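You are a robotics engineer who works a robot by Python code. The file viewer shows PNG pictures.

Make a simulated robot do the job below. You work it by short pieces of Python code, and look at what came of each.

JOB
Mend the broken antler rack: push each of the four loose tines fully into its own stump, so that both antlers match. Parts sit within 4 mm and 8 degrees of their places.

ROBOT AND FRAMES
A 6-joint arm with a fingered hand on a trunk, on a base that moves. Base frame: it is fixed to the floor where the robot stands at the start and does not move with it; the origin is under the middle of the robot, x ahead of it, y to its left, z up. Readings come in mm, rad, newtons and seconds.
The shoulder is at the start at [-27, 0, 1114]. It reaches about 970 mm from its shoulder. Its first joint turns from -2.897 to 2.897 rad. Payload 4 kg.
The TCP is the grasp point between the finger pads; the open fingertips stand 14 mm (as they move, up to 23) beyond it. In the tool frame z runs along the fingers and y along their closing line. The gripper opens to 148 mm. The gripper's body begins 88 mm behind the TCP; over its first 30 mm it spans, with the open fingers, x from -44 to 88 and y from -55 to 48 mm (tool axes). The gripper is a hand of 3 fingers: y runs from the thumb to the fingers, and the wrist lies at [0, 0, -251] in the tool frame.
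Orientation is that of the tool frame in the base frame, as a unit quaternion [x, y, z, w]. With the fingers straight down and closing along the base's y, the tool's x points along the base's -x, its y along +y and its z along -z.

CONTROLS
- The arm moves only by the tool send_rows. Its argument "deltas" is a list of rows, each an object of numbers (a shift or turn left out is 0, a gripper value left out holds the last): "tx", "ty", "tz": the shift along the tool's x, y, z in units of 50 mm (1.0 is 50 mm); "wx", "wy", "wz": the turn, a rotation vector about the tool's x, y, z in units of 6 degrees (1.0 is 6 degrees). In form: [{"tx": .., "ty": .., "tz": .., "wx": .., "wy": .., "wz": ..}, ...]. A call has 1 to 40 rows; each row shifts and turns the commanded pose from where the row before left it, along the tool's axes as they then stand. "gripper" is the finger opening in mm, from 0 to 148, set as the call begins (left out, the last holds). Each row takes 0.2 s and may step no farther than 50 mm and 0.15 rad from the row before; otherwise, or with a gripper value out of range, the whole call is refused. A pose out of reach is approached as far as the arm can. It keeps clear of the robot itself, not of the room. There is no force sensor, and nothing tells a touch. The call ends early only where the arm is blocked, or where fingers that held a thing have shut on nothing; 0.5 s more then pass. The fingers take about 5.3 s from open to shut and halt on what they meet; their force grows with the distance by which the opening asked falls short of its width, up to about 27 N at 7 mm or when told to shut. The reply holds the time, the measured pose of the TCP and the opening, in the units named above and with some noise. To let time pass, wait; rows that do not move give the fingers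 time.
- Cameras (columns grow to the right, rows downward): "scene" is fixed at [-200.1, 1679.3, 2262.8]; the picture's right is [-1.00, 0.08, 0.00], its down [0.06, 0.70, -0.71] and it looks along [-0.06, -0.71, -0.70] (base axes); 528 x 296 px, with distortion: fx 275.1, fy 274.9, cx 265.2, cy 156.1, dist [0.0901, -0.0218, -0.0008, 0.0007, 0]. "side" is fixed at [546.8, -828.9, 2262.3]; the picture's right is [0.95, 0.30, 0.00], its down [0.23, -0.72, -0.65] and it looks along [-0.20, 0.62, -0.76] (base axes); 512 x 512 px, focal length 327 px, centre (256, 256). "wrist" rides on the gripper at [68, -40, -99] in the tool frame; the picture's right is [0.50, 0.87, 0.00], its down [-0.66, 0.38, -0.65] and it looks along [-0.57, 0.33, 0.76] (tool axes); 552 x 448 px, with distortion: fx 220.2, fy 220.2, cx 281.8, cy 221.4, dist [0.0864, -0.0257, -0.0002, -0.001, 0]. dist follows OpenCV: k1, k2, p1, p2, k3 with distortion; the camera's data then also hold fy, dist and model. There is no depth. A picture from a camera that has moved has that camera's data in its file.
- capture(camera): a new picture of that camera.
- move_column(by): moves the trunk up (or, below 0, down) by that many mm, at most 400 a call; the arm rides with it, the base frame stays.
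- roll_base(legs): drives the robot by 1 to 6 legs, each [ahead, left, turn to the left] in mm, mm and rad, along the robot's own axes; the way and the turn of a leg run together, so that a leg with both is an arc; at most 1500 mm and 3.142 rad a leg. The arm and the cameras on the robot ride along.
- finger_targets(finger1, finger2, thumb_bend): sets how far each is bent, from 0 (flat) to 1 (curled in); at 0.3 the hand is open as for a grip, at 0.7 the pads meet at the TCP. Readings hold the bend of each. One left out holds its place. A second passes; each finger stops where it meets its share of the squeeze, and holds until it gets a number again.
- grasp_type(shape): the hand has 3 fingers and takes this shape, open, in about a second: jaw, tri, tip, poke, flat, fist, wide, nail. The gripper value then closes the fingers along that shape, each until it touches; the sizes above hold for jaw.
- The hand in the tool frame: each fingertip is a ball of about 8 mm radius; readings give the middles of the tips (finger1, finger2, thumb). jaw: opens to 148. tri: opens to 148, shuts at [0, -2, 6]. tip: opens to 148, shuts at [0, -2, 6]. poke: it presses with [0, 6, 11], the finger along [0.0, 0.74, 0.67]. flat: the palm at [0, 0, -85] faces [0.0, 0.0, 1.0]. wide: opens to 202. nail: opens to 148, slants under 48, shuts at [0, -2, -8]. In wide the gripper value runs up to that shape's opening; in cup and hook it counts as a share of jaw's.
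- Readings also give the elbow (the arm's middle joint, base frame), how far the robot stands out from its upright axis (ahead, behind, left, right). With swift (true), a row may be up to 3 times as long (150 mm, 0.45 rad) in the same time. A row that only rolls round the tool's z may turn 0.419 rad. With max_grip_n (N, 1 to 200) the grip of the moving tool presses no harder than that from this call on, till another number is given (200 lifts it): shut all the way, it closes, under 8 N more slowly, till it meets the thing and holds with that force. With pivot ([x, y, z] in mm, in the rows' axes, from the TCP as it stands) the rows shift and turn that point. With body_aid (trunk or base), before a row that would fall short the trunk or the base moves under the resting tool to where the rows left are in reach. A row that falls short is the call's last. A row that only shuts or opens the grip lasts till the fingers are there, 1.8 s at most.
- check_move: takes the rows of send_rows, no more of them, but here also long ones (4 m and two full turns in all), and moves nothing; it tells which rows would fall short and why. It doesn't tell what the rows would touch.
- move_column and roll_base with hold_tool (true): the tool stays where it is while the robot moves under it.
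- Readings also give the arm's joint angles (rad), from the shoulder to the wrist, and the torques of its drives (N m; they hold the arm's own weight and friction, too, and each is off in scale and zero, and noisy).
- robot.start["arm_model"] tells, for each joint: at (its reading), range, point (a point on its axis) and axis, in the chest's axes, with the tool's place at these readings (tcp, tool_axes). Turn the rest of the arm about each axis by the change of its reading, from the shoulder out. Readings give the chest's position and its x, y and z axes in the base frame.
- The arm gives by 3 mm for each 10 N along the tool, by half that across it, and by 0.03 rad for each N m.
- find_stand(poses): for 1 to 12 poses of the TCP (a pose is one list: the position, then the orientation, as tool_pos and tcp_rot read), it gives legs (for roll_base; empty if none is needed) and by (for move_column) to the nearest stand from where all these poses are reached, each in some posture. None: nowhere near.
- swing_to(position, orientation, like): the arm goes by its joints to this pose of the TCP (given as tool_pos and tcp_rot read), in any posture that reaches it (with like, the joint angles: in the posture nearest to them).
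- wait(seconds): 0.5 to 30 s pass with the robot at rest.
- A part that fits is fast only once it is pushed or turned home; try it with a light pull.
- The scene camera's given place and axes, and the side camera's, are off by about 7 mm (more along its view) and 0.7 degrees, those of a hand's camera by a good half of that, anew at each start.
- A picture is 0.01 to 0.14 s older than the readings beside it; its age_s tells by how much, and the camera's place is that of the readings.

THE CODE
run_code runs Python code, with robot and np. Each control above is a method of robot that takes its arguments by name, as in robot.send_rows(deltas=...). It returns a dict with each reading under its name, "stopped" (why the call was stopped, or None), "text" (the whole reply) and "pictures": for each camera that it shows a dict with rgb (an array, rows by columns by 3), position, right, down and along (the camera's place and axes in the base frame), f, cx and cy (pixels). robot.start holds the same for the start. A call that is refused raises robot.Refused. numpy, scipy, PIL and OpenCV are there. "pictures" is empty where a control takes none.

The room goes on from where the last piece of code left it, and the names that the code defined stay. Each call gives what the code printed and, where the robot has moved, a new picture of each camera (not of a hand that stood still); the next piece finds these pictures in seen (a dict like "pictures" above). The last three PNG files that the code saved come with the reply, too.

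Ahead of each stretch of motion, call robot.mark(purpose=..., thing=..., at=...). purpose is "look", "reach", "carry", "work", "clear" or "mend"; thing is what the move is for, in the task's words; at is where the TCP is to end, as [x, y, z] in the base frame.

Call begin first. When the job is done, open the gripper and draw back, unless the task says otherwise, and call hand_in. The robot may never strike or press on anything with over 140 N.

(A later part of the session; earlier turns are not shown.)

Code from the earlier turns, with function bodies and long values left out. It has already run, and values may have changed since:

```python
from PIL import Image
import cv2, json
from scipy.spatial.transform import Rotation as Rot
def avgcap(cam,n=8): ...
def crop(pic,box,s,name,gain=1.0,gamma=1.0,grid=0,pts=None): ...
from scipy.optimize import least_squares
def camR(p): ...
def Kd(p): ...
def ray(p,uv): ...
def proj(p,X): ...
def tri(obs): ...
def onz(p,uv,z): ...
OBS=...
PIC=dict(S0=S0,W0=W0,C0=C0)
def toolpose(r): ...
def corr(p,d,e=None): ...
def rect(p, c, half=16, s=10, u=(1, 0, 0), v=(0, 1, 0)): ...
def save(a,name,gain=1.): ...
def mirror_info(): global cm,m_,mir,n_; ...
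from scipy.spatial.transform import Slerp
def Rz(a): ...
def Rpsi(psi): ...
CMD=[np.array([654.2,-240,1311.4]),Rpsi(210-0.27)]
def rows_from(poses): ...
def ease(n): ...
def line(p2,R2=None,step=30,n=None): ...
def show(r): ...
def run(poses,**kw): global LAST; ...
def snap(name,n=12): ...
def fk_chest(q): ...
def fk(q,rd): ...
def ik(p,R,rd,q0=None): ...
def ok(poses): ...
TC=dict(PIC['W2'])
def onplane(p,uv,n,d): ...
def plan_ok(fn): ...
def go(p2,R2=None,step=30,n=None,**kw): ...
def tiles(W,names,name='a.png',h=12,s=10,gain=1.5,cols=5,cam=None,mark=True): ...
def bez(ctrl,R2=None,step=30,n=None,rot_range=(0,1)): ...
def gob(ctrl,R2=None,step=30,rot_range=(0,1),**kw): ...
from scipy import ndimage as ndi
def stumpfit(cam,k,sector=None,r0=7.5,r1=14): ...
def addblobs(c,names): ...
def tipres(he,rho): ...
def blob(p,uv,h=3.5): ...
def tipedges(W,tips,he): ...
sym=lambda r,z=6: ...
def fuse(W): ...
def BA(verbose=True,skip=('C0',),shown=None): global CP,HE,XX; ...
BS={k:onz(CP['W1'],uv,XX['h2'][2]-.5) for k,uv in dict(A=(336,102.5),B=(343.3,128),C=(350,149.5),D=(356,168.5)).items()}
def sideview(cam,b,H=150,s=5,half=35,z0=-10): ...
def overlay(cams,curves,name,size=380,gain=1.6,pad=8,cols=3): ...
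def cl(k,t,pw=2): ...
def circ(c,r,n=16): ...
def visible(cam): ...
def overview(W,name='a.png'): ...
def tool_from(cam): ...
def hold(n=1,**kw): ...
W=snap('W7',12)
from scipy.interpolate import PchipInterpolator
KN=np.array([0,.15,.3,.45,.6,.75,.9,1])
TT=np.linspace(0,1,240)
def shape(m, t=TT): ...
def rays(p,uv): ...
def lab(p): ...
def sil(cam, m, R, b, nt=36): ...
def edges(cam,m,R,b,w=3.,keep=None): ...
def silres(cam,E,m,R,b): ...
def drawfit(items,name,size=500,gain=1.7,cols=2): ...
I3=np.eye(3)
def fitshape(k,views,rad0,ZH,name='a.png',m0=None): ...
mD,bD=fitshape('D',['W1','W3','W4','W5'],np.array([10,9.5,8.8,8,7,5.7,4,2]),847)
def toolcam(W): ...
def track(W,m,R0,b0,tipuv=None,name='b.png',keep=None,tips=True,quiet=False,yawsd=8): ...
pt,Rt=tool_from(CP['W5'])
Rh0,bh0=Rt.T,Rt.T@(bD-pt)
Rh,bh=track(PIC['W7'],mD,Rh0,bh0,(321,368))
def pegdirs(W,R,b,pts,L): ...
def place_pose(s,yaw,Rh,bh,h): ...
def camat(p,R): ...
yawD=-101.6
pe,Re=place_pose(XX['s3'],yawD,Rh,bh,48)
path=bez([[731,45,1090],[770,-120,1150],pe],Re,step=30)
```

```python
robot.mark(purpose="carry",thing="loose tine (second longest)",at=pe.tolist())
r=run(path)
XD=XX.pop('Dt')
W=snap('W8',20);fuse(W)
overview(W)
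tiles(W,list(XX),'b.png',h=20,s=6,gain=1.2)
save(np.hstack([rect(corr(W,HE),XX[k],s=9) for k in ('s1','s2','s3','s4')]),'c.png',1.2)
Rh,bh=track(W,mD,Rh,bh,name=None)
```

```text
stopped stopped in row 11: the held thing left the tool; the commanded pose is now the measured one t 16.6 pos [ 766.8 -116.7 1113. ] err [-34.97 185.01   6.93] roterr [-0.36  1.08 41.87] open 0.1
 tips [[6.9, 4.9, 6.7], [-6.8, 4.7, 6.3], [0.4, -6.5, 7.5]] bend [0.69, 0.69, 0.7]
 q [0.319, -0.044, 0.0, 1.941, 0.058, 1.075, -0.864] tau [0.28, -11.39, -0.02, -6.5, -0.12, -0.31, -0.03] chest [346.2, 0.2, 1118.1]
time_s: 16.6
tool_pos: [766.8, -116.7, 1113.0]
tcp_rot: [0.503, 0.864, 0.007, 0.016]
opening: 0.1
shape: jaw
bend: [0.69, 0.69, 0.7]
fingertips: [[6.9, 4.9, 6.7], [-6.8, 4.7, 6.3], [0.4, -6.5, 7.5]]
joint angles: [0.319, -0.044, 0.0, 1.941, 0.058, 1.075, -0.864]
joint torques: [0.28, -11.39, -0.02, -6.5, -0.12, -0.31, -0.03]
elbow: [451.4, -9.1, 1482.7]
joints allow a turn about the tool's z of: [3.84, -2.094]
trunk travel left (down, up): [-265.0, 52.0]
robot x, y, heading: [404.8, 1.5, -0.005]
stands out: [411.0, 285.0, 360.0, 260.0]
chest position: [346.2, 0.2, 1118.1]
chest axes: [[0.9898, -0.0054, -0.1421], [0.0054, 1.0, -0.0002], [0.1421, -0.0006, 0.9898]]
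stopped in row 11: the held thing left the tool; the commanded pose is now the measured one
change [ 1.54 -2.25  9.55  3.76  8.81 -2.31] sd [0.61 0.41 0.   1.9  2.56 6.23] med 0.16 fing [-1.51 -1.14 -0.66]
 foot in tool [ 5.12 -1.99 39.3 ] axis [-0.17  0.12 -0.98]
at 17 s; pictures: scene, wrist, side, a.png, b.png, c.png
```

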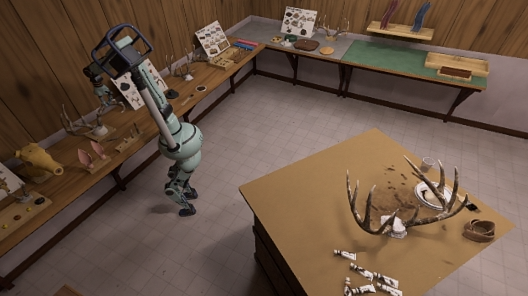

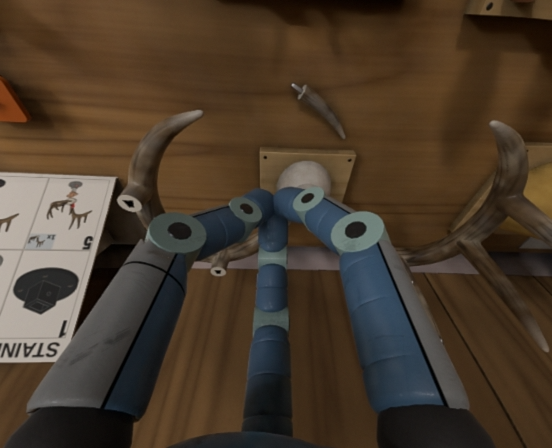

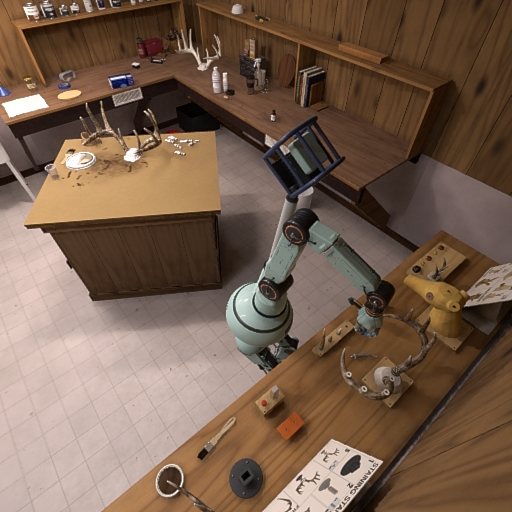

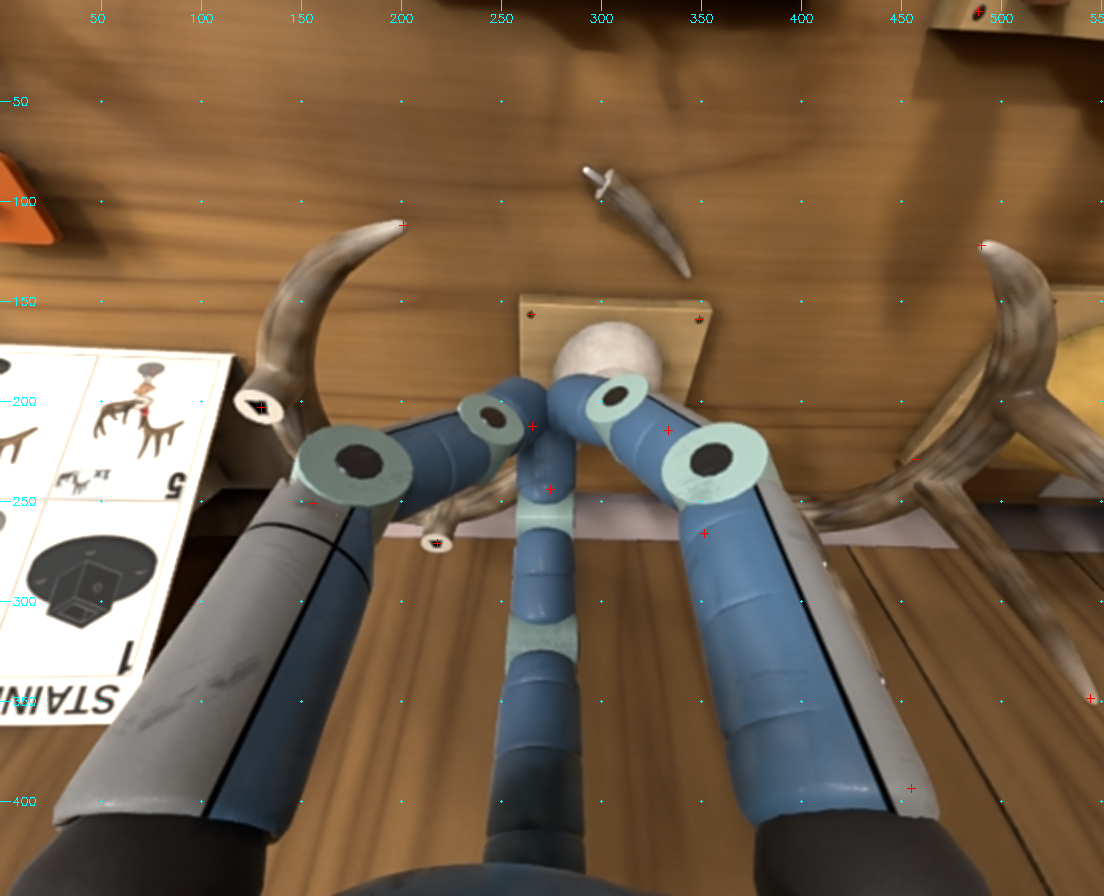

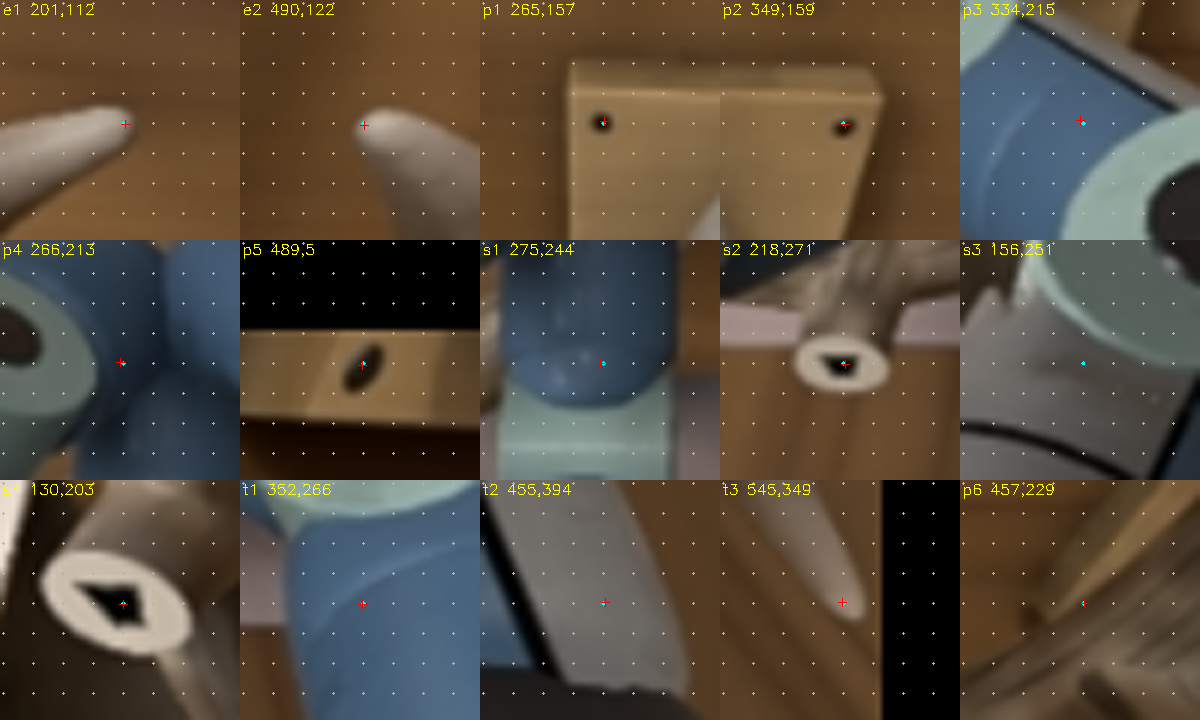

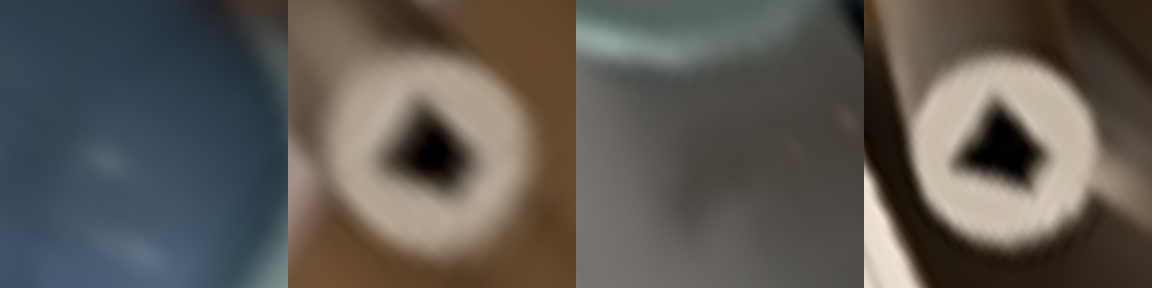

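```python
def resync(r):
    p,R=toolpose(r);p2,R2=fk(r['joint angles'],r)
    CMD[0]=(p+p2)/2;CMD[1]=Rot.from_matrix([R,R2]).mean().as_matrix()
resync(LAST)
W=PIC['W8']
OBS['W8']=dict(p1=blob(W,(264.9,156.7),3.5),p2=blob(W,(348.7,159.6),3.5),p5=blob(W,(489,5.8),4.5),e1=(200.5,111.7),t3=(546.5,349.5))
addblobs('W8',['s2','s4'])
BA(shown=['h1','h2','s1','s2','s3','s4','p1']);XX.pop('Dt')
def hp(a):
    g=np.log(a.mean(2)+1);return ndi.gaussian_filter(g,1)-ndi.gaussian_filter(g,4)
for c,half,prs in (((775,-20),28,[('W3','W4'),('W3','W8'),('W4','W8'),('W7','W8'),('W5','W8'),('W3','W5')]),((740,-110),28,[('W3','W8'),('W2','W8'),('W4','W8')])):
    for a,b in prs:
        zs=np.arange(812,835,.25);sc=[np.corrcoef(hp(rect(CP[a],[*c,z],half,1)).ravel(),hp(rect(CP[b],[*c,z],half,1)).ravel())[0,1] for z in zs]
        print(c,a,b,zs[np.argmax(sc)],np.round(max(sc),3))
S2,_=avgcap('side',12);S2c=dict(CP['S0']);S2c['rgb']=S2['rgb']
crop(W,(280,72,355,147),13,'a.png',gain=1.8,grid=10)
crop(S2,(335,335,395,385),16,'b.png',gain=1.4,grid=10)
save(np.hstack([rect(c,[810,-80,832],90,3) for c in (CP['W8'],S2c)]),'c.png',1.5)
```

```text
W8 s2 rad 10.90 e 0.29 [-0.5   0.03]
W8 s4 rad 10.32 e 0.10 [-0.91 -0.03]
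cost 41.49415297151934 HE [ 4.81 -2.88  4.8 ] [0.03 0.37 0.  ] sd [0.25 0.25 0.46] [0.07 0.08 0.09]
S0 [ 3.48 -4.35 -2.09] [-0.13  0.12 -0.09] {}
W0 [-0.35 -0.26 -0.07] [0.05 0.04 0.05] {}
W1 [-0.1   0.31 -0.03] [ 0.03 -0.    0.01] {}
W2 [0.12 0.04 0.18] [ 0.01 -0.05 -0.02] {}
W3 [-0.2  -0.22  0.1 ] [-0.02 -0.04  0.02] {'p6': [0.4, 0.2]}
W4 [-0.18 -0.09 -0.07] [-0.02  0.01 -0.05] {}
W5 [0.17 0.09 0.  ] [-0.02 -0.01 -0.06] {}
W7 [ 0.03 -0.16  0.03] [ 0.03  0.06 -0.01] {}
W8 [ 0.25  0.1  -0.18] [0.01 0.03 0.08] {}
h1 [ 637.26 -130.02  845.23]; h2 [729.08  78.44 846.41]; p1 [ 843.48 -183.03  839.78]; s1 [ 916.42 -207.6   977.44]; s2 [ 887.51 -284.27 1015.32]; s3 [ 804.88 -303.09 1028.41]; s4 [ 743.88 -265.16 1027.68]
(775, -20) W3 W4 820.5 0.946
(775, -20) W3 W8 813.0 0.921
(775, -20) W4 W8 818.25 0.959
(775, -20) W7 W8 819.25 0.96
(775, -20) W5 W8 825.25 0.15
(775, -20) W3 W5 825.25 0.143
(740, -110) W3 W8 817.5 0.952
(740, -110) W2 W8 821.75 0.919
code29:11: RuntimeWarning: invalid value encountered in log
  g=np.log(a.mean(2)+1);return ndi.gaussian_filter(g,1)-ndi.gaussian_filter(g,4)
(740, -110) W4 W8 812.0 nan
at 17 s; pictures: a.png, b.png, c.png
```

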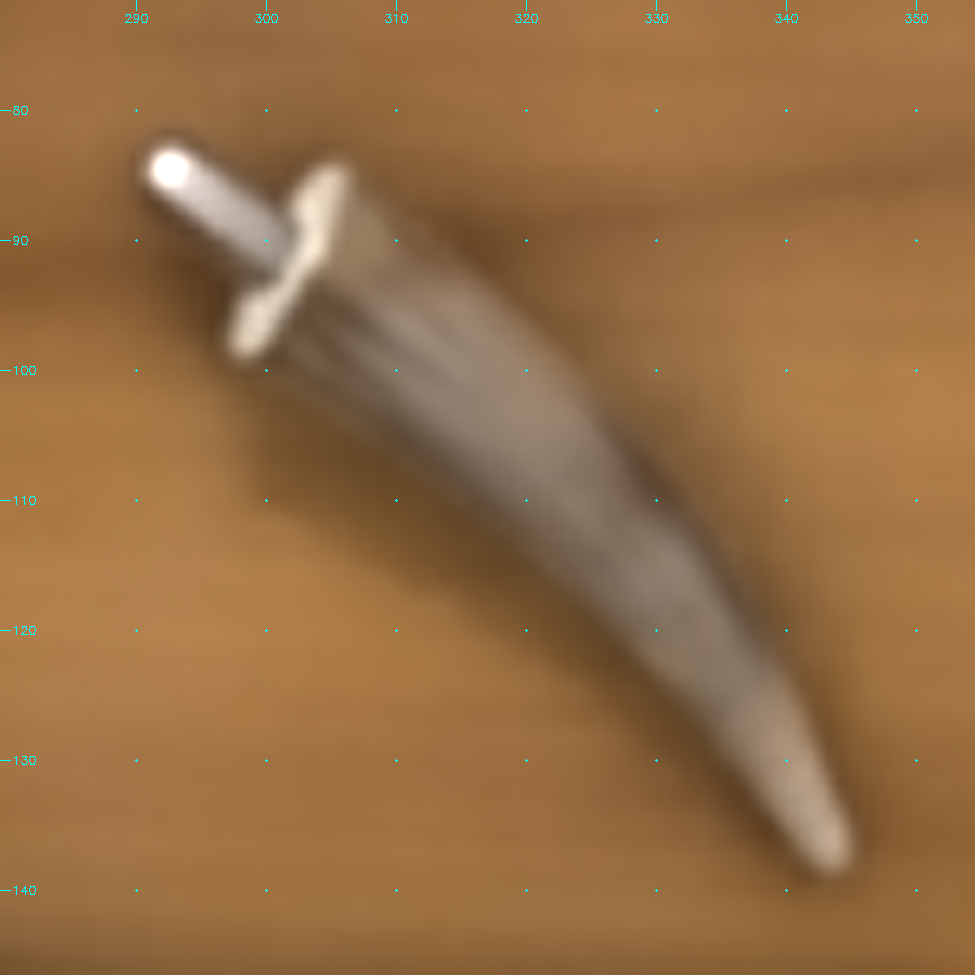

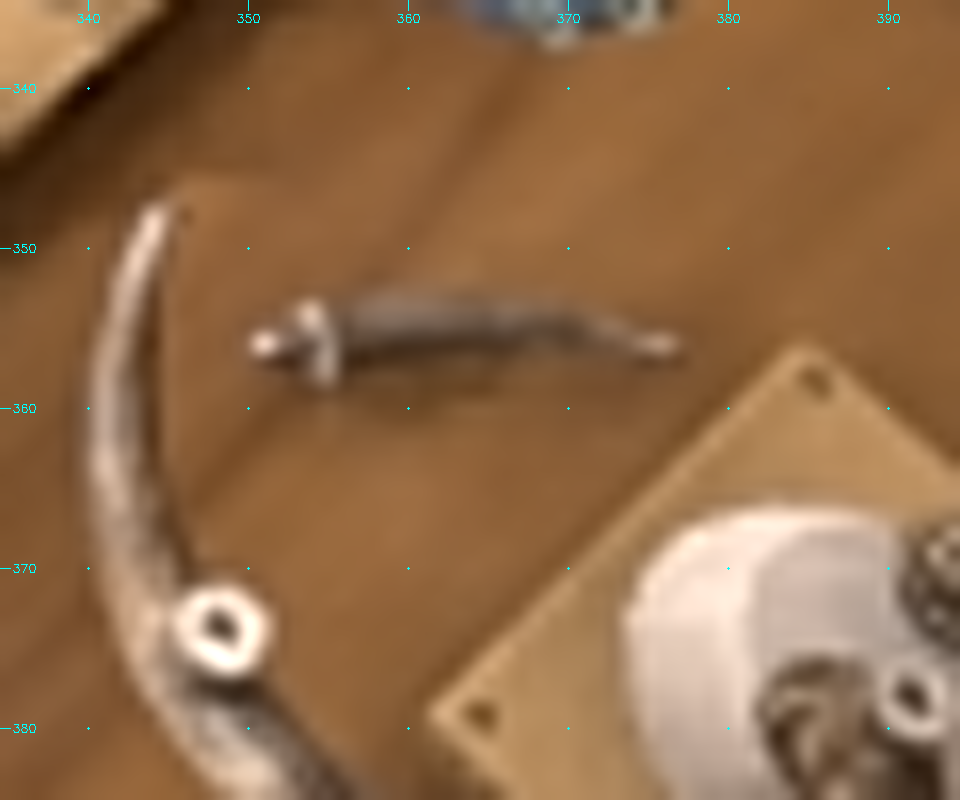

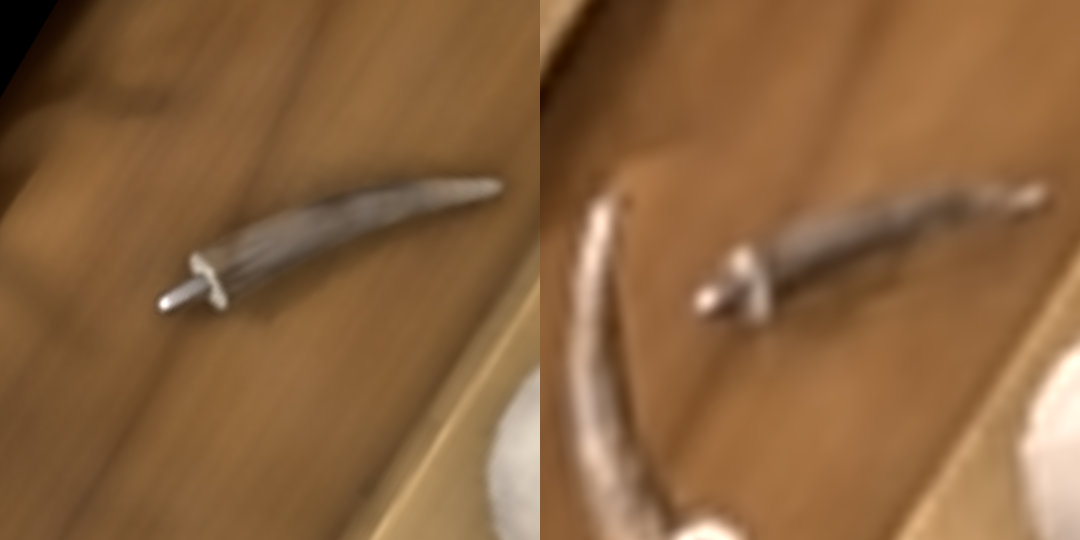

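```python
ft,e=tri([(CP['W8'],(302.3,91.7)),(S2c,(354.5,355.8))]);print(ft,e.ravel())
tp,e=tri([(CP['W8'],(343.3,137)),(S2c,(376.2,355.9))]);print(tp,e.ravel(),np.linalg.norm(tp-ft))
# bench front edge from several views
ep=[]
for c,ms in (('W0',np.arange(0,400,20)),('W1',np.arange(100,260,15)),('W2',np.arange(140,300,15)),('W3',np.arange(310,410,10)),('W4',np.arange(370,470,10)),('W5',np.arange(380,440,6))):
    cam=CP[c];a=np.asarray(cam['rgb']);g=a[...,2];ns=np.arange(490,550,.1)
    for mm in ms:
        uv=proj(cam,mm*m_+ns[:,None]*n_+[0,0,821]);v=ndi.map_coordinates(g,[uv[:,1],uv[:,0]],order=1);dv=ndi.gaussian_filter1d(v,12,order=1,mode='nearest');ep.append((c,*ray(cam,uv[dv.argmin()])))
def f(x):
    nn=Rz(x[2])@n_;return np.array([(o+v*(x[0]-o[2])/v[2]-[700,0,0])@nn-x[1] for c,o,v in ep])
s=least_squares(f,[821,-70,0],loss='cauchy',f_scale=.5);print('bench',s.x,s.x[1]+700*n_[0],np.median(abs(s.fun)))
# pose of lying tine
def fitpose(cams,m,R0,b0,name='a.png',keep=None,ws=(3,2,1.5),zprior=None):
    def pose(x):
        Q=Rot.from_rotvec(np.radians(x[3:6])).as_matrix();return Q@R0,b0+x[:3]
    x=np.zeros(6)
    for w in ws:
        Es=[edges(c,m,*pose(x),w,keep) for c in cams]
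        s=least_squares(lambda x:np.concatenate([silres(c,E,m,*pose(x))/.3 for c,E in zip(cams,Es)]+[x/np.array([2,2,1,10,10,10])]),x,loss='cauchy');x=s.x
    print(x,np.sqrt(np.diag(np.linalg.inv(s.jac.T@s.jac))));drawfit([(c,E,m,*pose(x)) for c,E in zip(cams,Es)],name);return pose(x)
d=(tp-ft)/np.linalg.norm(tp-ft)
Rl=Rot.align_vectors([d,Rz(11)@d],[mD[:3]/np.linalg.norm(mD[:3]),[0,0,1]])[0].as_matrix()
Rl,bl=fitpose([CP['W8']],mD,Rl,ft,keep=lambda p,k:k==0)
C,rr=shape(mD,np.linspace(0,1,11));print(np.c_[C@Rl.T+bl,rr]);print('axis',Rl[:,2],'lean',Rl@np.r_[mD[:2],0]/20.5)
def Rside(az,el=0):
    # hand comes from azimuth az; tool x up
    z=-np.array([np.cos(np.radians(az))*np.cos(np.radians(el)),np.sin(np.radians(az))*np.cos(np.radians(el)),np.sin(np.radians(el))]);y=np.cross(z,[0,0,1]);y/=np.linalg.norm(y);return np.array([np.cross(y,z),y,z]).T
for az in (80,90,100,110,120,135,150,180,200,220,240):
    p=np.array([731,49,892.]);R=Rside(az)
    q=ik(np.array([825,-68,1080.]),Rpsi(50),LAST,[0,0,0,2,0,1,1]);sl=Slerp([0,1],Rot.from_matrix([Rpsi(50),R]));mn=9
    for u in np.linspace(0,1,20): q=ik(np.array([825,-68,1080.])*(1-u)+u*p,sl(u).as_matrix(),LAST,q);mn=min(mn,abs(q[5]))
    print(az,q,round(mn,2),ok([(np.array([825,-68,1080.]),Rpsi(50)),(p+[0,0,60],R),(p,R)])[:150])
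```

```text
[790.64 -82.99 829.6 ] [ 0.02  0.02 -0.09  0.  ]
[886.18 -52.38 828.41] [ 0.01  0.01 -0.05  0.02] 100.32253563475655
bench [800.56 -78.42   0.01] 508.84767830523737 0.569466861544619
[-0.62 -0.77 -0.08 10.4   7.65 -0.64] [1.45 0.87 0.98 6.31 2.82 0.75]
[[790.03 -83.76 829.51   9.96]
 [799.11 -78.8  829.08   9.63]
 [808.26 -73.96 828.62   9.27]
 [817.56 -69.4  828.11   8.86]
 [827.08 -65.26 827.51   8.25]
 [836.87 -61.63 826.79   7.64]
 [846.97 -58.56 825.94   7.01]
 [857.38 -56.09 824.92   6.01]
 [868.09 -54.2  823.71   4.93]
 [879.09 -52.84 822.28   3.79]
 [890.33 -51.94 820.61   2.24]]
axis [ 0.88  0.48 -0.04] lean [ 0.46 -0.86 -0.22]
80 [-0.61  1.09 -0.    1.65 -0.83  1.82  4.56] 0.66 would fall short: row 2, 3 (row 2: joint 6 at its end (1 is at the shoulder); short by 123.0 mm and 1.501 rad; another posture of the arm reaches the 
90 [-0.67  1.06 -0.    1.77 -0.93  1.76  4.61] 0.6 would fall short: row 2, 3 (row 2: joint 6 at its end (1 is at the shoulder); short by 123.0 mm and 1.414 rad; another posture of the arm reaches the 
100 [-0.72  1.04 -0.    1.89 -1.04  1.7   4.68] 0.54 would fall short: row 2, 3 (row 2: joint 6 at its end (1 is at the shoulder); short by 122.0 mm and 1.361 rad; another posture of the arm reaches the 
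110 [-0.77  1.03  0.    2.01 -1.16  1.66  4.76] 0.47 would fall short: row 2, 3 (row 2: joint 6 at its end (1 is at the shoulder); short by 122.0 mm and 1.292 rad; another posture of the arm reaches the 
120 [-0.8   1.03  0.    2.13 -1.29  1.64  4.86] 0.39 would fall short: row 2, 3 (row 2: joint 6 at its end (1 is at the shoulder); short by 121.0 mm and 1.222 rad; another posture of the arm reaches the 
135 [-0.83  1.06  0.    2.3  -1.5   1.66  5.03] 0.28 would fall short: row 2, 3 (row 2: joint 6 at its end (1 is at the shoulder); short by 120.0 mm and 1.117 rad; another posture of the arm reaches the 
150 [-0.81  1.12 -0.    2.46 -1.74  1.78  5.22] 0.13 would fall short: row 2, 3 (row 2: joint 3, 6 at its end (1 is at the shoulder); short by 119.0 mm and 1.065 rad; another posture of the arm reaches t
180 [-0.35  1.32  0.    2.65  3.71  2.47 -1.16] 0.17 would fall short: row 2, 3 (row 2: joint 3 at its end (1 is at the shoulder); short by 114.0 mm and 0.925 rad; no clear posture reaches the last pose 
200 [ 0.24  1.28 -0.    2.64  2.3   2.31 -2.18] 0.36 would fall short: row 2, 3 (row 2: joint 3 at its end (1 is at the shoulder); short by 108.0 mm and 0.855 rad; no clear posture reaches the last pose 
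220 [ 0.52  1.13  0.    2.51  1.82  1.83 -2.15] 0.54 would fall short: row 2, 3 (row 2: joint 3 at its end (1 is at the shoulder); short by 94.0 mm and 0.768 rad; another posture of the arm reaches the l
240 [ 0.57  1.03 -0.    2.31  1.5   1.63 -1.9 ] 0.68 every row is in reach
at 17 s; pictures: scene, wrist, side, a.png
```

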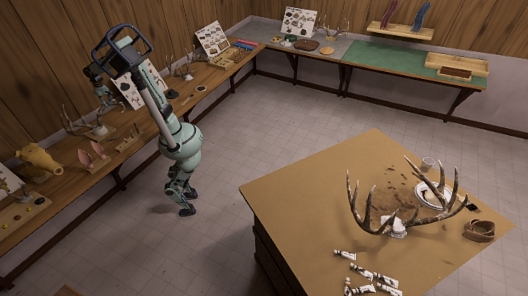

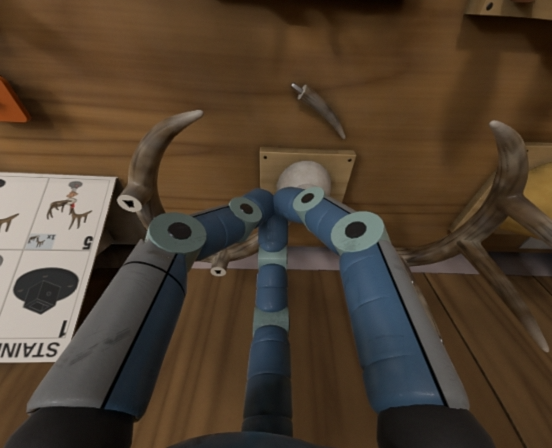

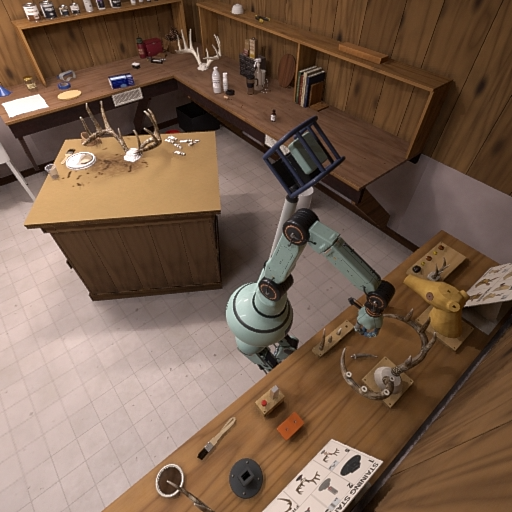

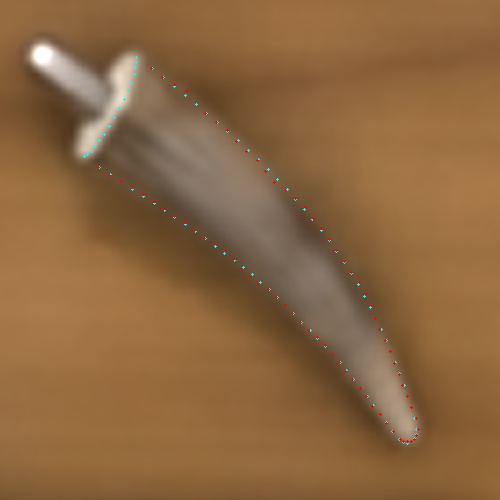

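```python
ZH=846.
print('holes',[onz(CP['W7'],(274.3,153.7),ZH)-60*i*m_ for i in range(4)])
robot.mark(purpose="reach",thing="loose tine (shortest)",at=[699,-1,867])
r=gob([[715,-25,1060],[699,-1,925]],Rpsi(117),gripper=42)
W=snap('W9',16);fuse(W)
overview(W)
tiles(W,list(XX),'b.png')
```

```text
holes [array([731.3 ,  49.31, 846.  ]), array([698.65,  -1.02, 846.  ]), array([666.  , -51.36, 846.  ]), array([ 633.35, -101.7 ,  846.  ])]
stopped None t 19.0 pos [697.7  -2.5 925.2] err [-1.3 -1.5  0.2] roterr [-0.39  0.42  0.25] open 42.0
 tips [[24.8, 14.8, 5.5], [-24.3, 14.8, 5.8], [0.0, -29.1, 6.0]] bend [0.59, 0.59, 0.59]
 q [-0.003, 0.115, 0.0, 2.412, -0.01, 0.478, 0.054] tau [0.34, -11.74, 0.22, -3.84, 0.05, -0.19, -0.07] chest [346.4, 0.0, 1118.1]
at 19 s; pictures: scene, wrist, side, a.png, b.png
```

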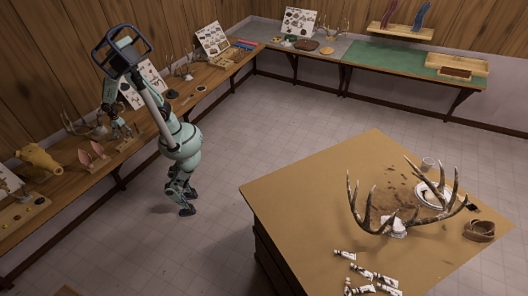

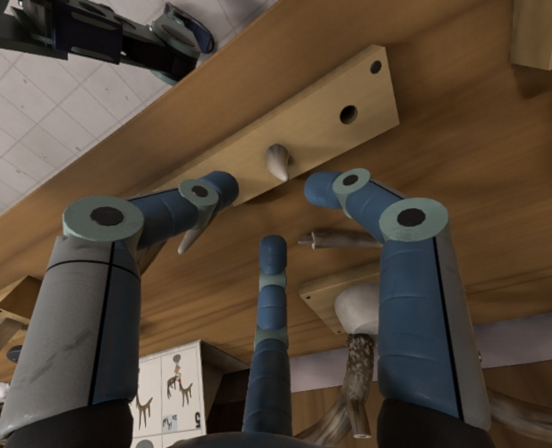

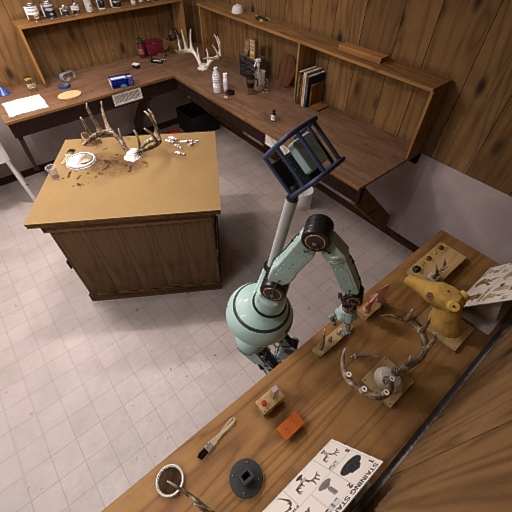

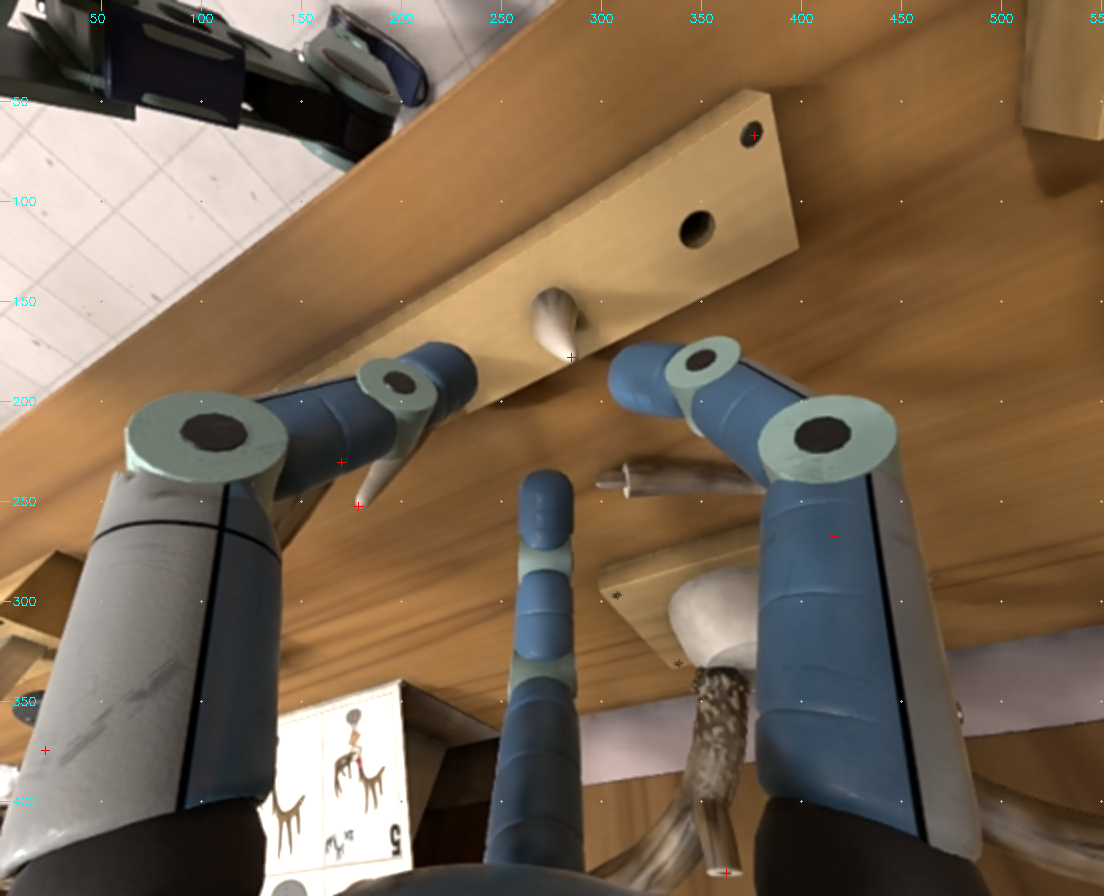

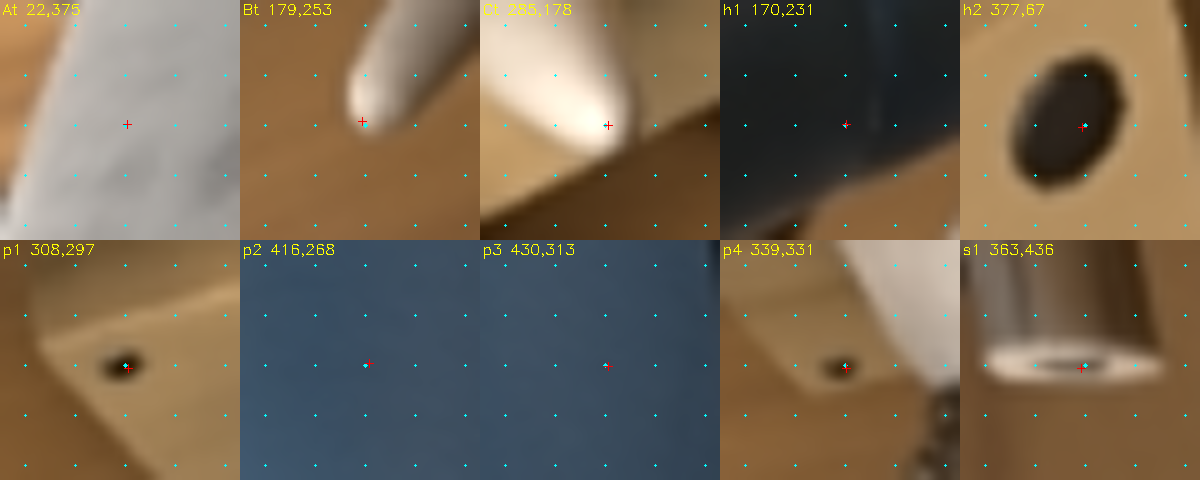

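```python
OBS['W9']=dict(h2=(375.2,66.6),p1=blob(W,(307.6,297.1),3.5),p4=blob(W,(338.6,331.2),3),s1=(361.9,435.9),Ct=(283.9,177.9),Bt=(180.2,251.2),hD=(347.9,114.1))
OBS['W7']['hD']=(274.3,153.7)
for c in OBS:
    if 'Dt' in OBS[c]: OBS[c]['xD']=OBS[c].pop('Dt')
BA(shown=['h1','h2','hD','s1','s2','s3','s4','p1','Ct','Bt'])
def resync_cam(c):
    p,R=tool_from(CP[c]);print('cmd err',p-CMD[0],np.degrees(Rot.from_matrix(R@CMD[1].T).as_rotvec()));CMD[0],CMD[1]=p,R
resync_cam('W9')
BS['C']=np.array([698.7,-1,846]);
mC,bC=fitshape('C',['W3','W4','W5','W7','W9'],np.array([9.6,9.1,8.5,7.6,6.7,5.3,3.7,2.2]),846.5)
crop(W,(285,215,385,265),10,'b.png',gain=1.6,grid=10,pts=proj(CP['W9'],shape(mD,np.linspace(0,1,11))[0]@Rl.T+bl))
```

```text
cost 45.50713363999086 HE [ 4.95 -2.83  4.61] [0.06 0.35 0.01] sd [0.23 0.23 0.4 ] [0.06 0.07 0.09]
S0 [ 3.64 -4.32 -2.14] [-0.13  0.11 -0.08] {}
W0 [-0.44 -0.25 -0.03] [0.06 0.03 0.06] {}
W1 [-0.09  0.31 -0.04] [ 0.04 -0.    0.02] {}
W2 [0.12 0.04 0.15] [ 0.02 -0.05 -0.01] {}
W3 [-0.18 -0.16  0.06] [-0.02 -0.04  0.02] {'p6': [0.4, 0.2]}
W4 [-0.25 -0.08 -0.07] [-0.01  0.02 -0.05] {}
W5 [-0.01  0.04 -0.07] [-0.04 -0.01 -0.05] {}
W7 [-0.05 -0.17  0.02] [ 0.02  0.08 -0.  ] {}
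W8 [ 0.22  0.02 -0.22] [-0.01  0.03  0.06] {}
W9 [0.41 0.07 0.19] [ 0.01 -0.03 -0.  ] {'Bt': [-1.2, -0.2]}
Bt [658.48 -63.19 917.39]; Ct [702.41   5.72 890.07]; h1 [ 636.97 -130.08  845.19]; h2 [728.9   78.59 846.01]; hD [731.58  49.53 844.76]; p1 [ 843.19 -183.13  839.79]; s1 [ 916.13 -207.74  977.35]; s2 [ 887.28 -284.36 1015.32]; s3 [ 804.66 -303.17 1028.4 ]; s4 [ 743.65 -265.23 1027.71]
cmd err [-0.65 -0.88  0.13] [-0.27  0.33  0.28]
shape [  3.04   6.45  42.36 -10.35   7.23   7.87   1.69   9.63   8.86   7.56   6.49   5.51   4.37   3.29   2.27 699.08  -1.11] med 0.23903094662932023 lean az 64.80763931929027 7.1326984410108984
at 19 s; pictures: a.png, b.png
```

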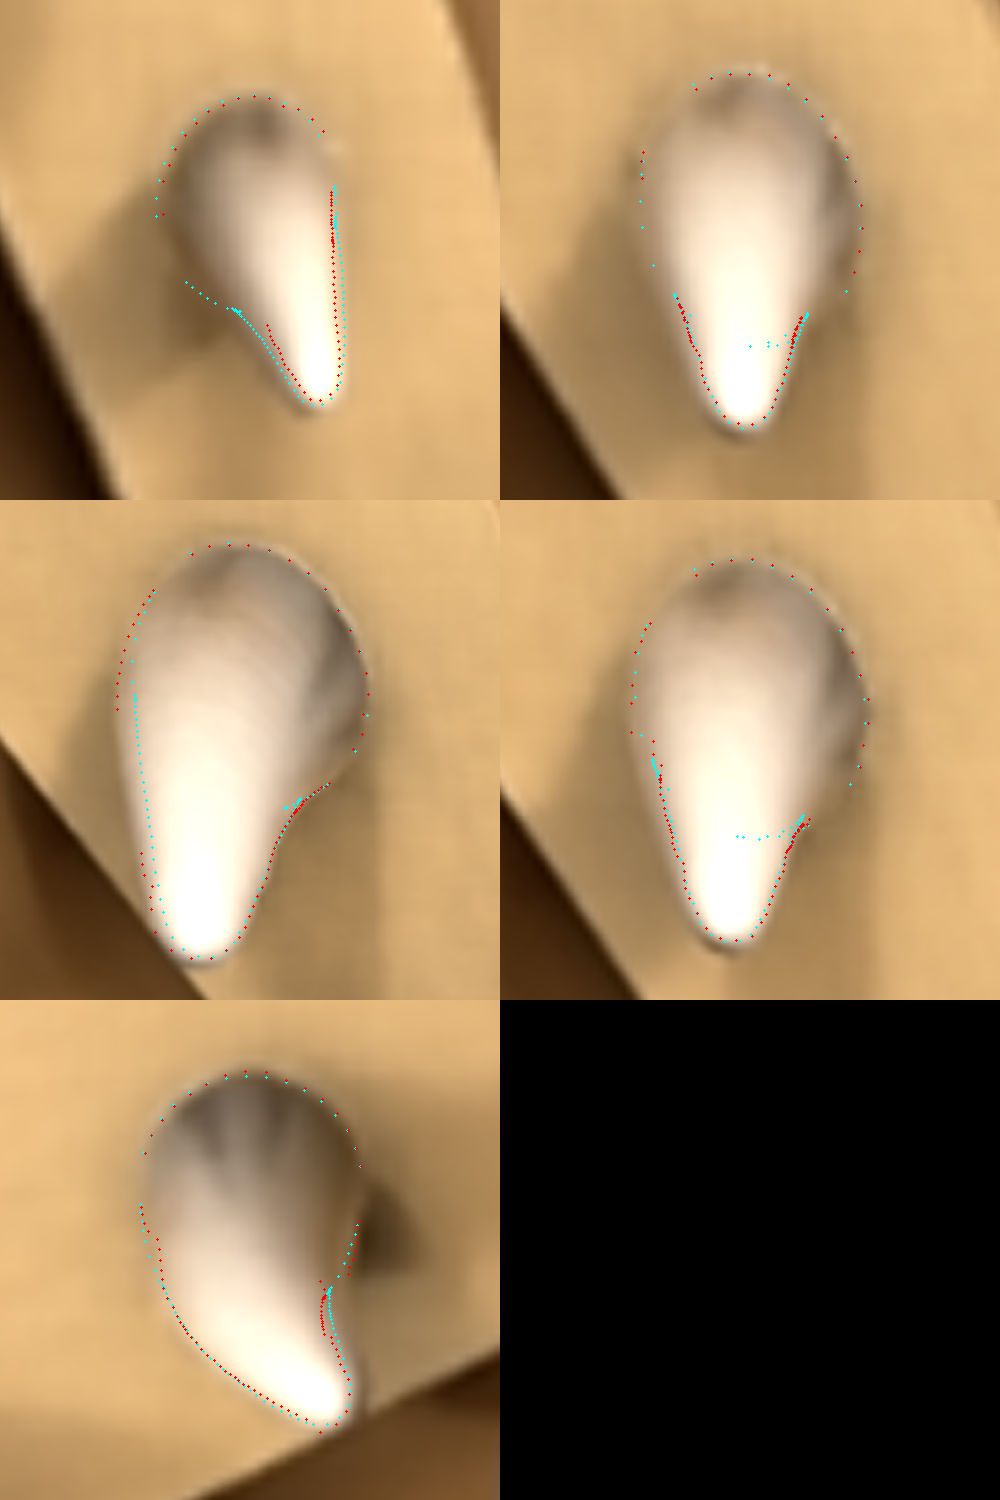

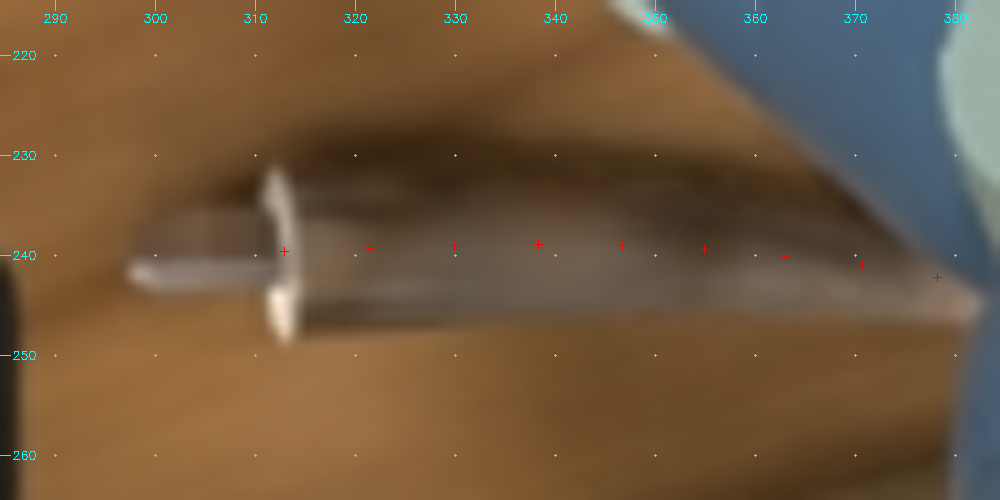

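```python
ZH=844.9
def edges(cam,m,R,b,w=3.,keep=None):
    uv,n,K=sil(cam,m,R,b);L=np.asarray(cam['rgb']).astype(np.float32);ss=np.arange(-w-2,w+2,.1);out=[];kk=[]
    vis=silres(cam,(uv,rays(cam,uv),K*0),m,R,b)>-.3
    for p,d,k,vi in zip(uv,n,K,vis):
        if keep is not None and not keep(p,k): continue
        if k==0 and not vi: continue
        q=p+ss[:,None]*d
        if q.min()<1 or q[:,1].max()>L.shape[0]-2: continue
        v=np.array([ndi.map_coordinates(L[...,c],[q[:,1],q[:,0]],order=1) for c in range(3)]).T
        ins=v[max(0,int(10*w)-5)]
        if ins[2]>ins[0]: continue
        f=np.c_[.25*v.mean(1),2*(v[:,0]-1.25*v[:,2])]
        g=np.linalg.norm(ndi.gaussian_filter1d(f,6,axis=0,order=1,mode='nearest'),axis=1);g[abs(ss)>w]=0
        i=g.argmax()
        if g[i]<.4 or abs(ss[i])>w-.2: continue
        out.append(q[i]);kk.append(k)
    out=np.array(out);return out,rays(cam,out),np.array(kk)
r=go([698.7,-0.6,865],Rpsi(117),step=18,gripper=30)
W=snap('W10',16);fuse(W)
tiles(W,list(XX),'b.png')
crop(W,(220,160,330,280),8,'c.png',gain=1.5,grid=10,pts=proj(corr(W,HE),circ([699,-1,ZH],9.7)))
```

```text
stopped None t 20.6 pos [698.5   0.9 865.6] err [-0.2  1.5  0.6] roterr [ 0.16 -0.17 -0.08] open 30.7
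 tips [[18.8, 11.1, 4.8], [-19.1, 10.9, 6.3], [0.2, -23.9, 5.8]] bend [0.62, 0.62, 0.62]
 q [-0.003, 0.288, 0.0, 2.438, 0.014, 0.269, 0.04] tau [0.83, -12.98, 0.15, -2.5, 0.05, -0.31, -0.08] chest [346.4, 0.0, 1118.1]
at 21 s; pictures: scene, wrist, side, b.png, c.png
```

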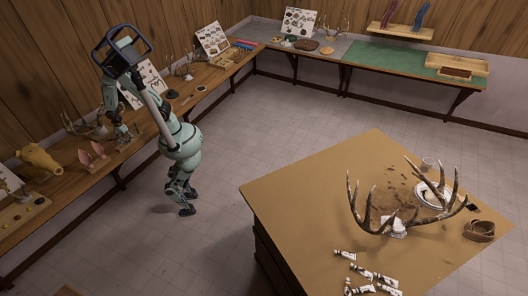

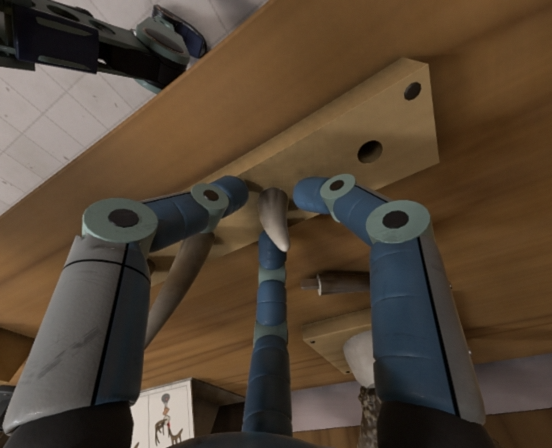

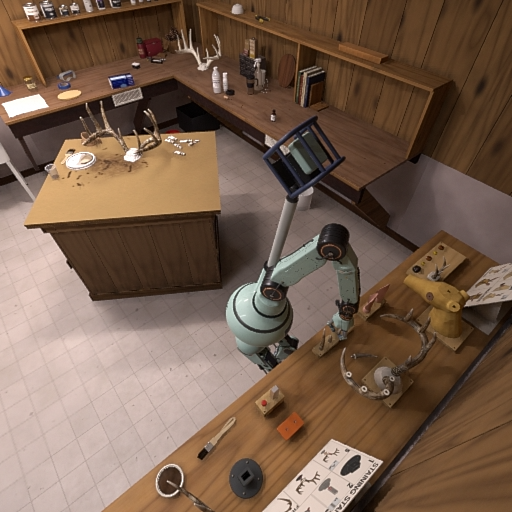

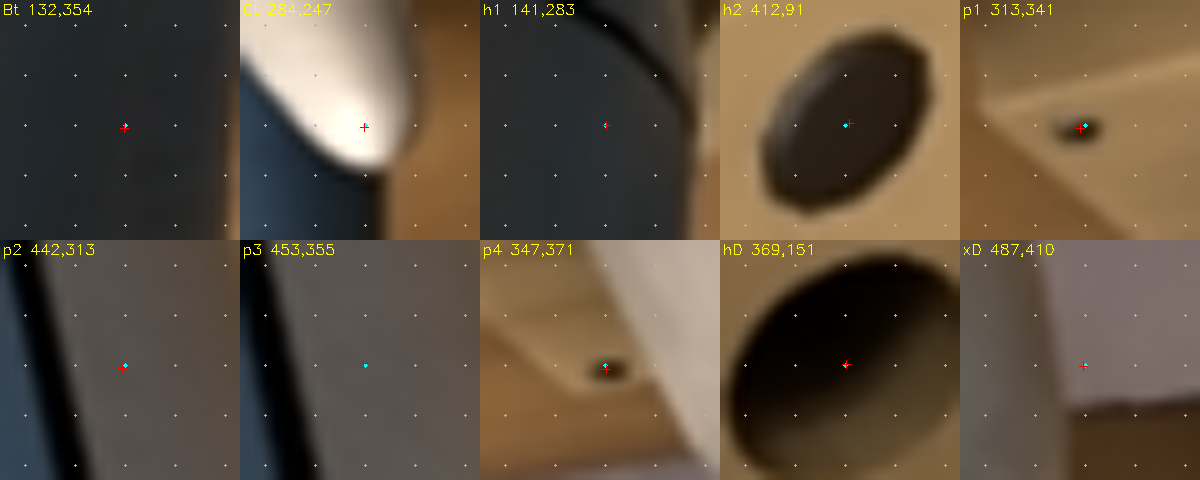

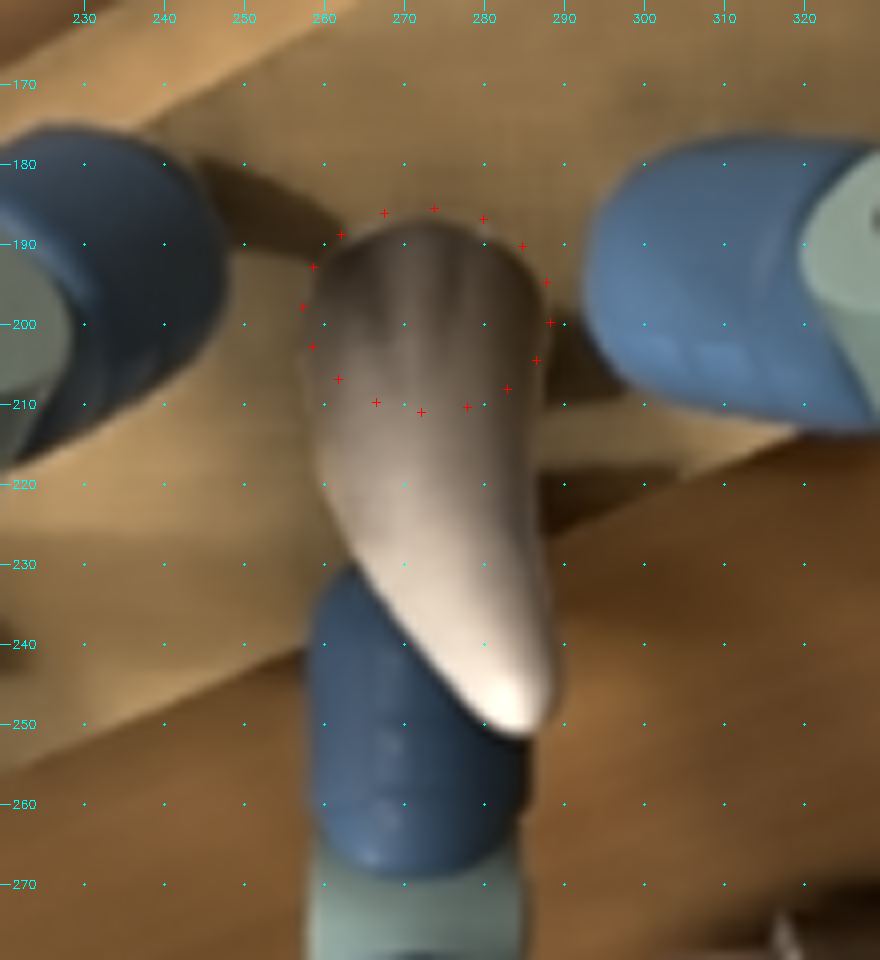

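```python
OBS['W10']=dict(h2=(412.0,90.7),p1=blob(W,(312.3,341.4),3.5),p4=blob(W,(347.1,371.4),3),hD=(369.8,151.6),Ct=(284.2,246.5))
BA(shown=['hD','s1','Ct'])
mC,bC=fitshape('C',['W4','W5','W9','W10'],np.array([9.6,9.1,8.3,7.5,6.6,5.3,3.7,2.4]),846.4)
pt,Rt=tool_from(CP['W10']);Rh0,bh0=Rt.T,Rt.T@(bC-pt);print(bh0,pt-CMD[0])
def fingers(f1=None,f2=None,th=None):
    global LAST
    kw={k:0.7-(v-8)/185 for k,v in (('finger1',f1),('finger2',f2),('thumb_bend',th)) if v is not None}
    LAST=robot.finger_targets(**kw);show(LAST);return LAST
r=fingers(13,13,13.8);print(r['text'])
W=snap('W11',12);fuse(W)
Rh,bh=track(W,mC,Rh0,bh0,name='b.png')
crop(W,(220,160,330,280),8,'c.png',gain=1.5,grid=10)
```

```text
cost 50.010680754079154 HE [ 4.99 -2.79  4.63] [ 0.08  0.34 -0.  ] sd [0.22 0.23 0.37] [0.06 0.07 0.09]
S0 [ 3.79 -4.49 -1.99] [-0.14  0.1  -0.09] {}
W0 [-0.44 -0.23 -0.02] [0.06 0.03 0.07] {}
W1 [-0.09  0.34 -0.04] [ 0.04 -0.01  0.03] {}
W2 [0.12 0.06 0.15] [ 0.02 -0.05 -0.  ] {}
W3 [-0.18 -0.19  0.06] [-0.02 -0.04  0.03] {'p6': [0.4, 0.2]}
W4 [-0.28 -0.1  -0.08] [-0.02  0.03 -0.04] {}
W5 [-0.05 -0.01 -0.13] [-0.04 -0.01 -0.04] {}
W7 [-0.01 -0.09 -0.02] [ 0.02  0.08 -0.01] {}
W8 [ 0.22  0.03 -0.19] [-0.01  0.03  0.06] {}
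W9 [0.4  0.06 0.25] [ 0.   -0.04  0.  ] {'Bt': [-1.3, -0.3]}
W10 [ 0.01 -0.01  0.02] [ 0.03  0.   -0.04] {}
Ct [702.48   5.71 889.77]; hD [731.41  49.55 845.65]; s1 [ 916.12 -207.74  977.41]
shape [  4.6    6.21  42.81   5.77  -6.91   8.3   17.35   8.99   7.73   7.04   6.82   5.64   4.52   3.21   2.15 697.83  -0.82] med 0.2893682974969495 lean az 53.46202406565547 7.730504285415268
[-1.22 -0.07 18.89] [-0.8  0.9  0.3]
stopped None t 21.8 pos [698.   -1.4 866.1] err [-0.7 -0.8  1.1] roterr [ 0.07 -0.25 -0.08] open 11.0
 tips [[12.9, 6.0, 6.9], [-12.9, 7.3, 7.5], [-0.3, -16.3, 6.0]] bend [0.66, 0.66, 0.66]
 q [-0.003, 0.286, 0.0, 2.436, 0.012, 0.269, 0.042] tau [0.06, -12.4, -0.1, -0.86, -0.06, 0.3, 0.01] chest [346.6, -0.1, 1118.1]
time_s: 21.8
tool_pos: [698.0, -1.4, 866.1]
tcp_rot: [0.726, 0.688, 0.002, 0.001]
opening: 11.0
shape: fingers
bend: [0.66, 0.66, 0.66]
fingertips: [[12.9, 6.0, 6.9], [-12.9, 7.3, 7.5], [-0.3, -16.3, 6.0]]
joint angles: [-0.003, 0.286, 0.0, 2.436, 0.012, 0.269, 0.042]
joint torques: [0.06, -12.4, -0.1, -0.86, -0.06, 0.3, 0.01]
elbow: [568.0, -1.6, 1440.5]
trunk travel left (down, up): [-265.0, 52.0]
robot x, y, heading: [404.9, 1.5, -0.005]
stands out: [344.0, 285.0, 360.0, 260.0]
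chest position: [346.6, -0.1, 1118.1]
chest axes: [[0.9898, -0.0054, -0.1423], [0.0055, 1.0, 0.0001], [0.1423, -0.0008, 0.9898]]
change [  7.66  -4.77 -11.65  -3.16  -1.33  -6.88] sd [0.66 0.27 0.83 1.96 1.04 7.22] med 0.25 fing [ 3.13 13.1   4.91]
 foot in tool [ 6.08 -4.01  7.25] axis [ 0.02 -0.05 -1.  ]
at 22 s; pictures: scene, wrist, side, a.png, b.png, c.png
```

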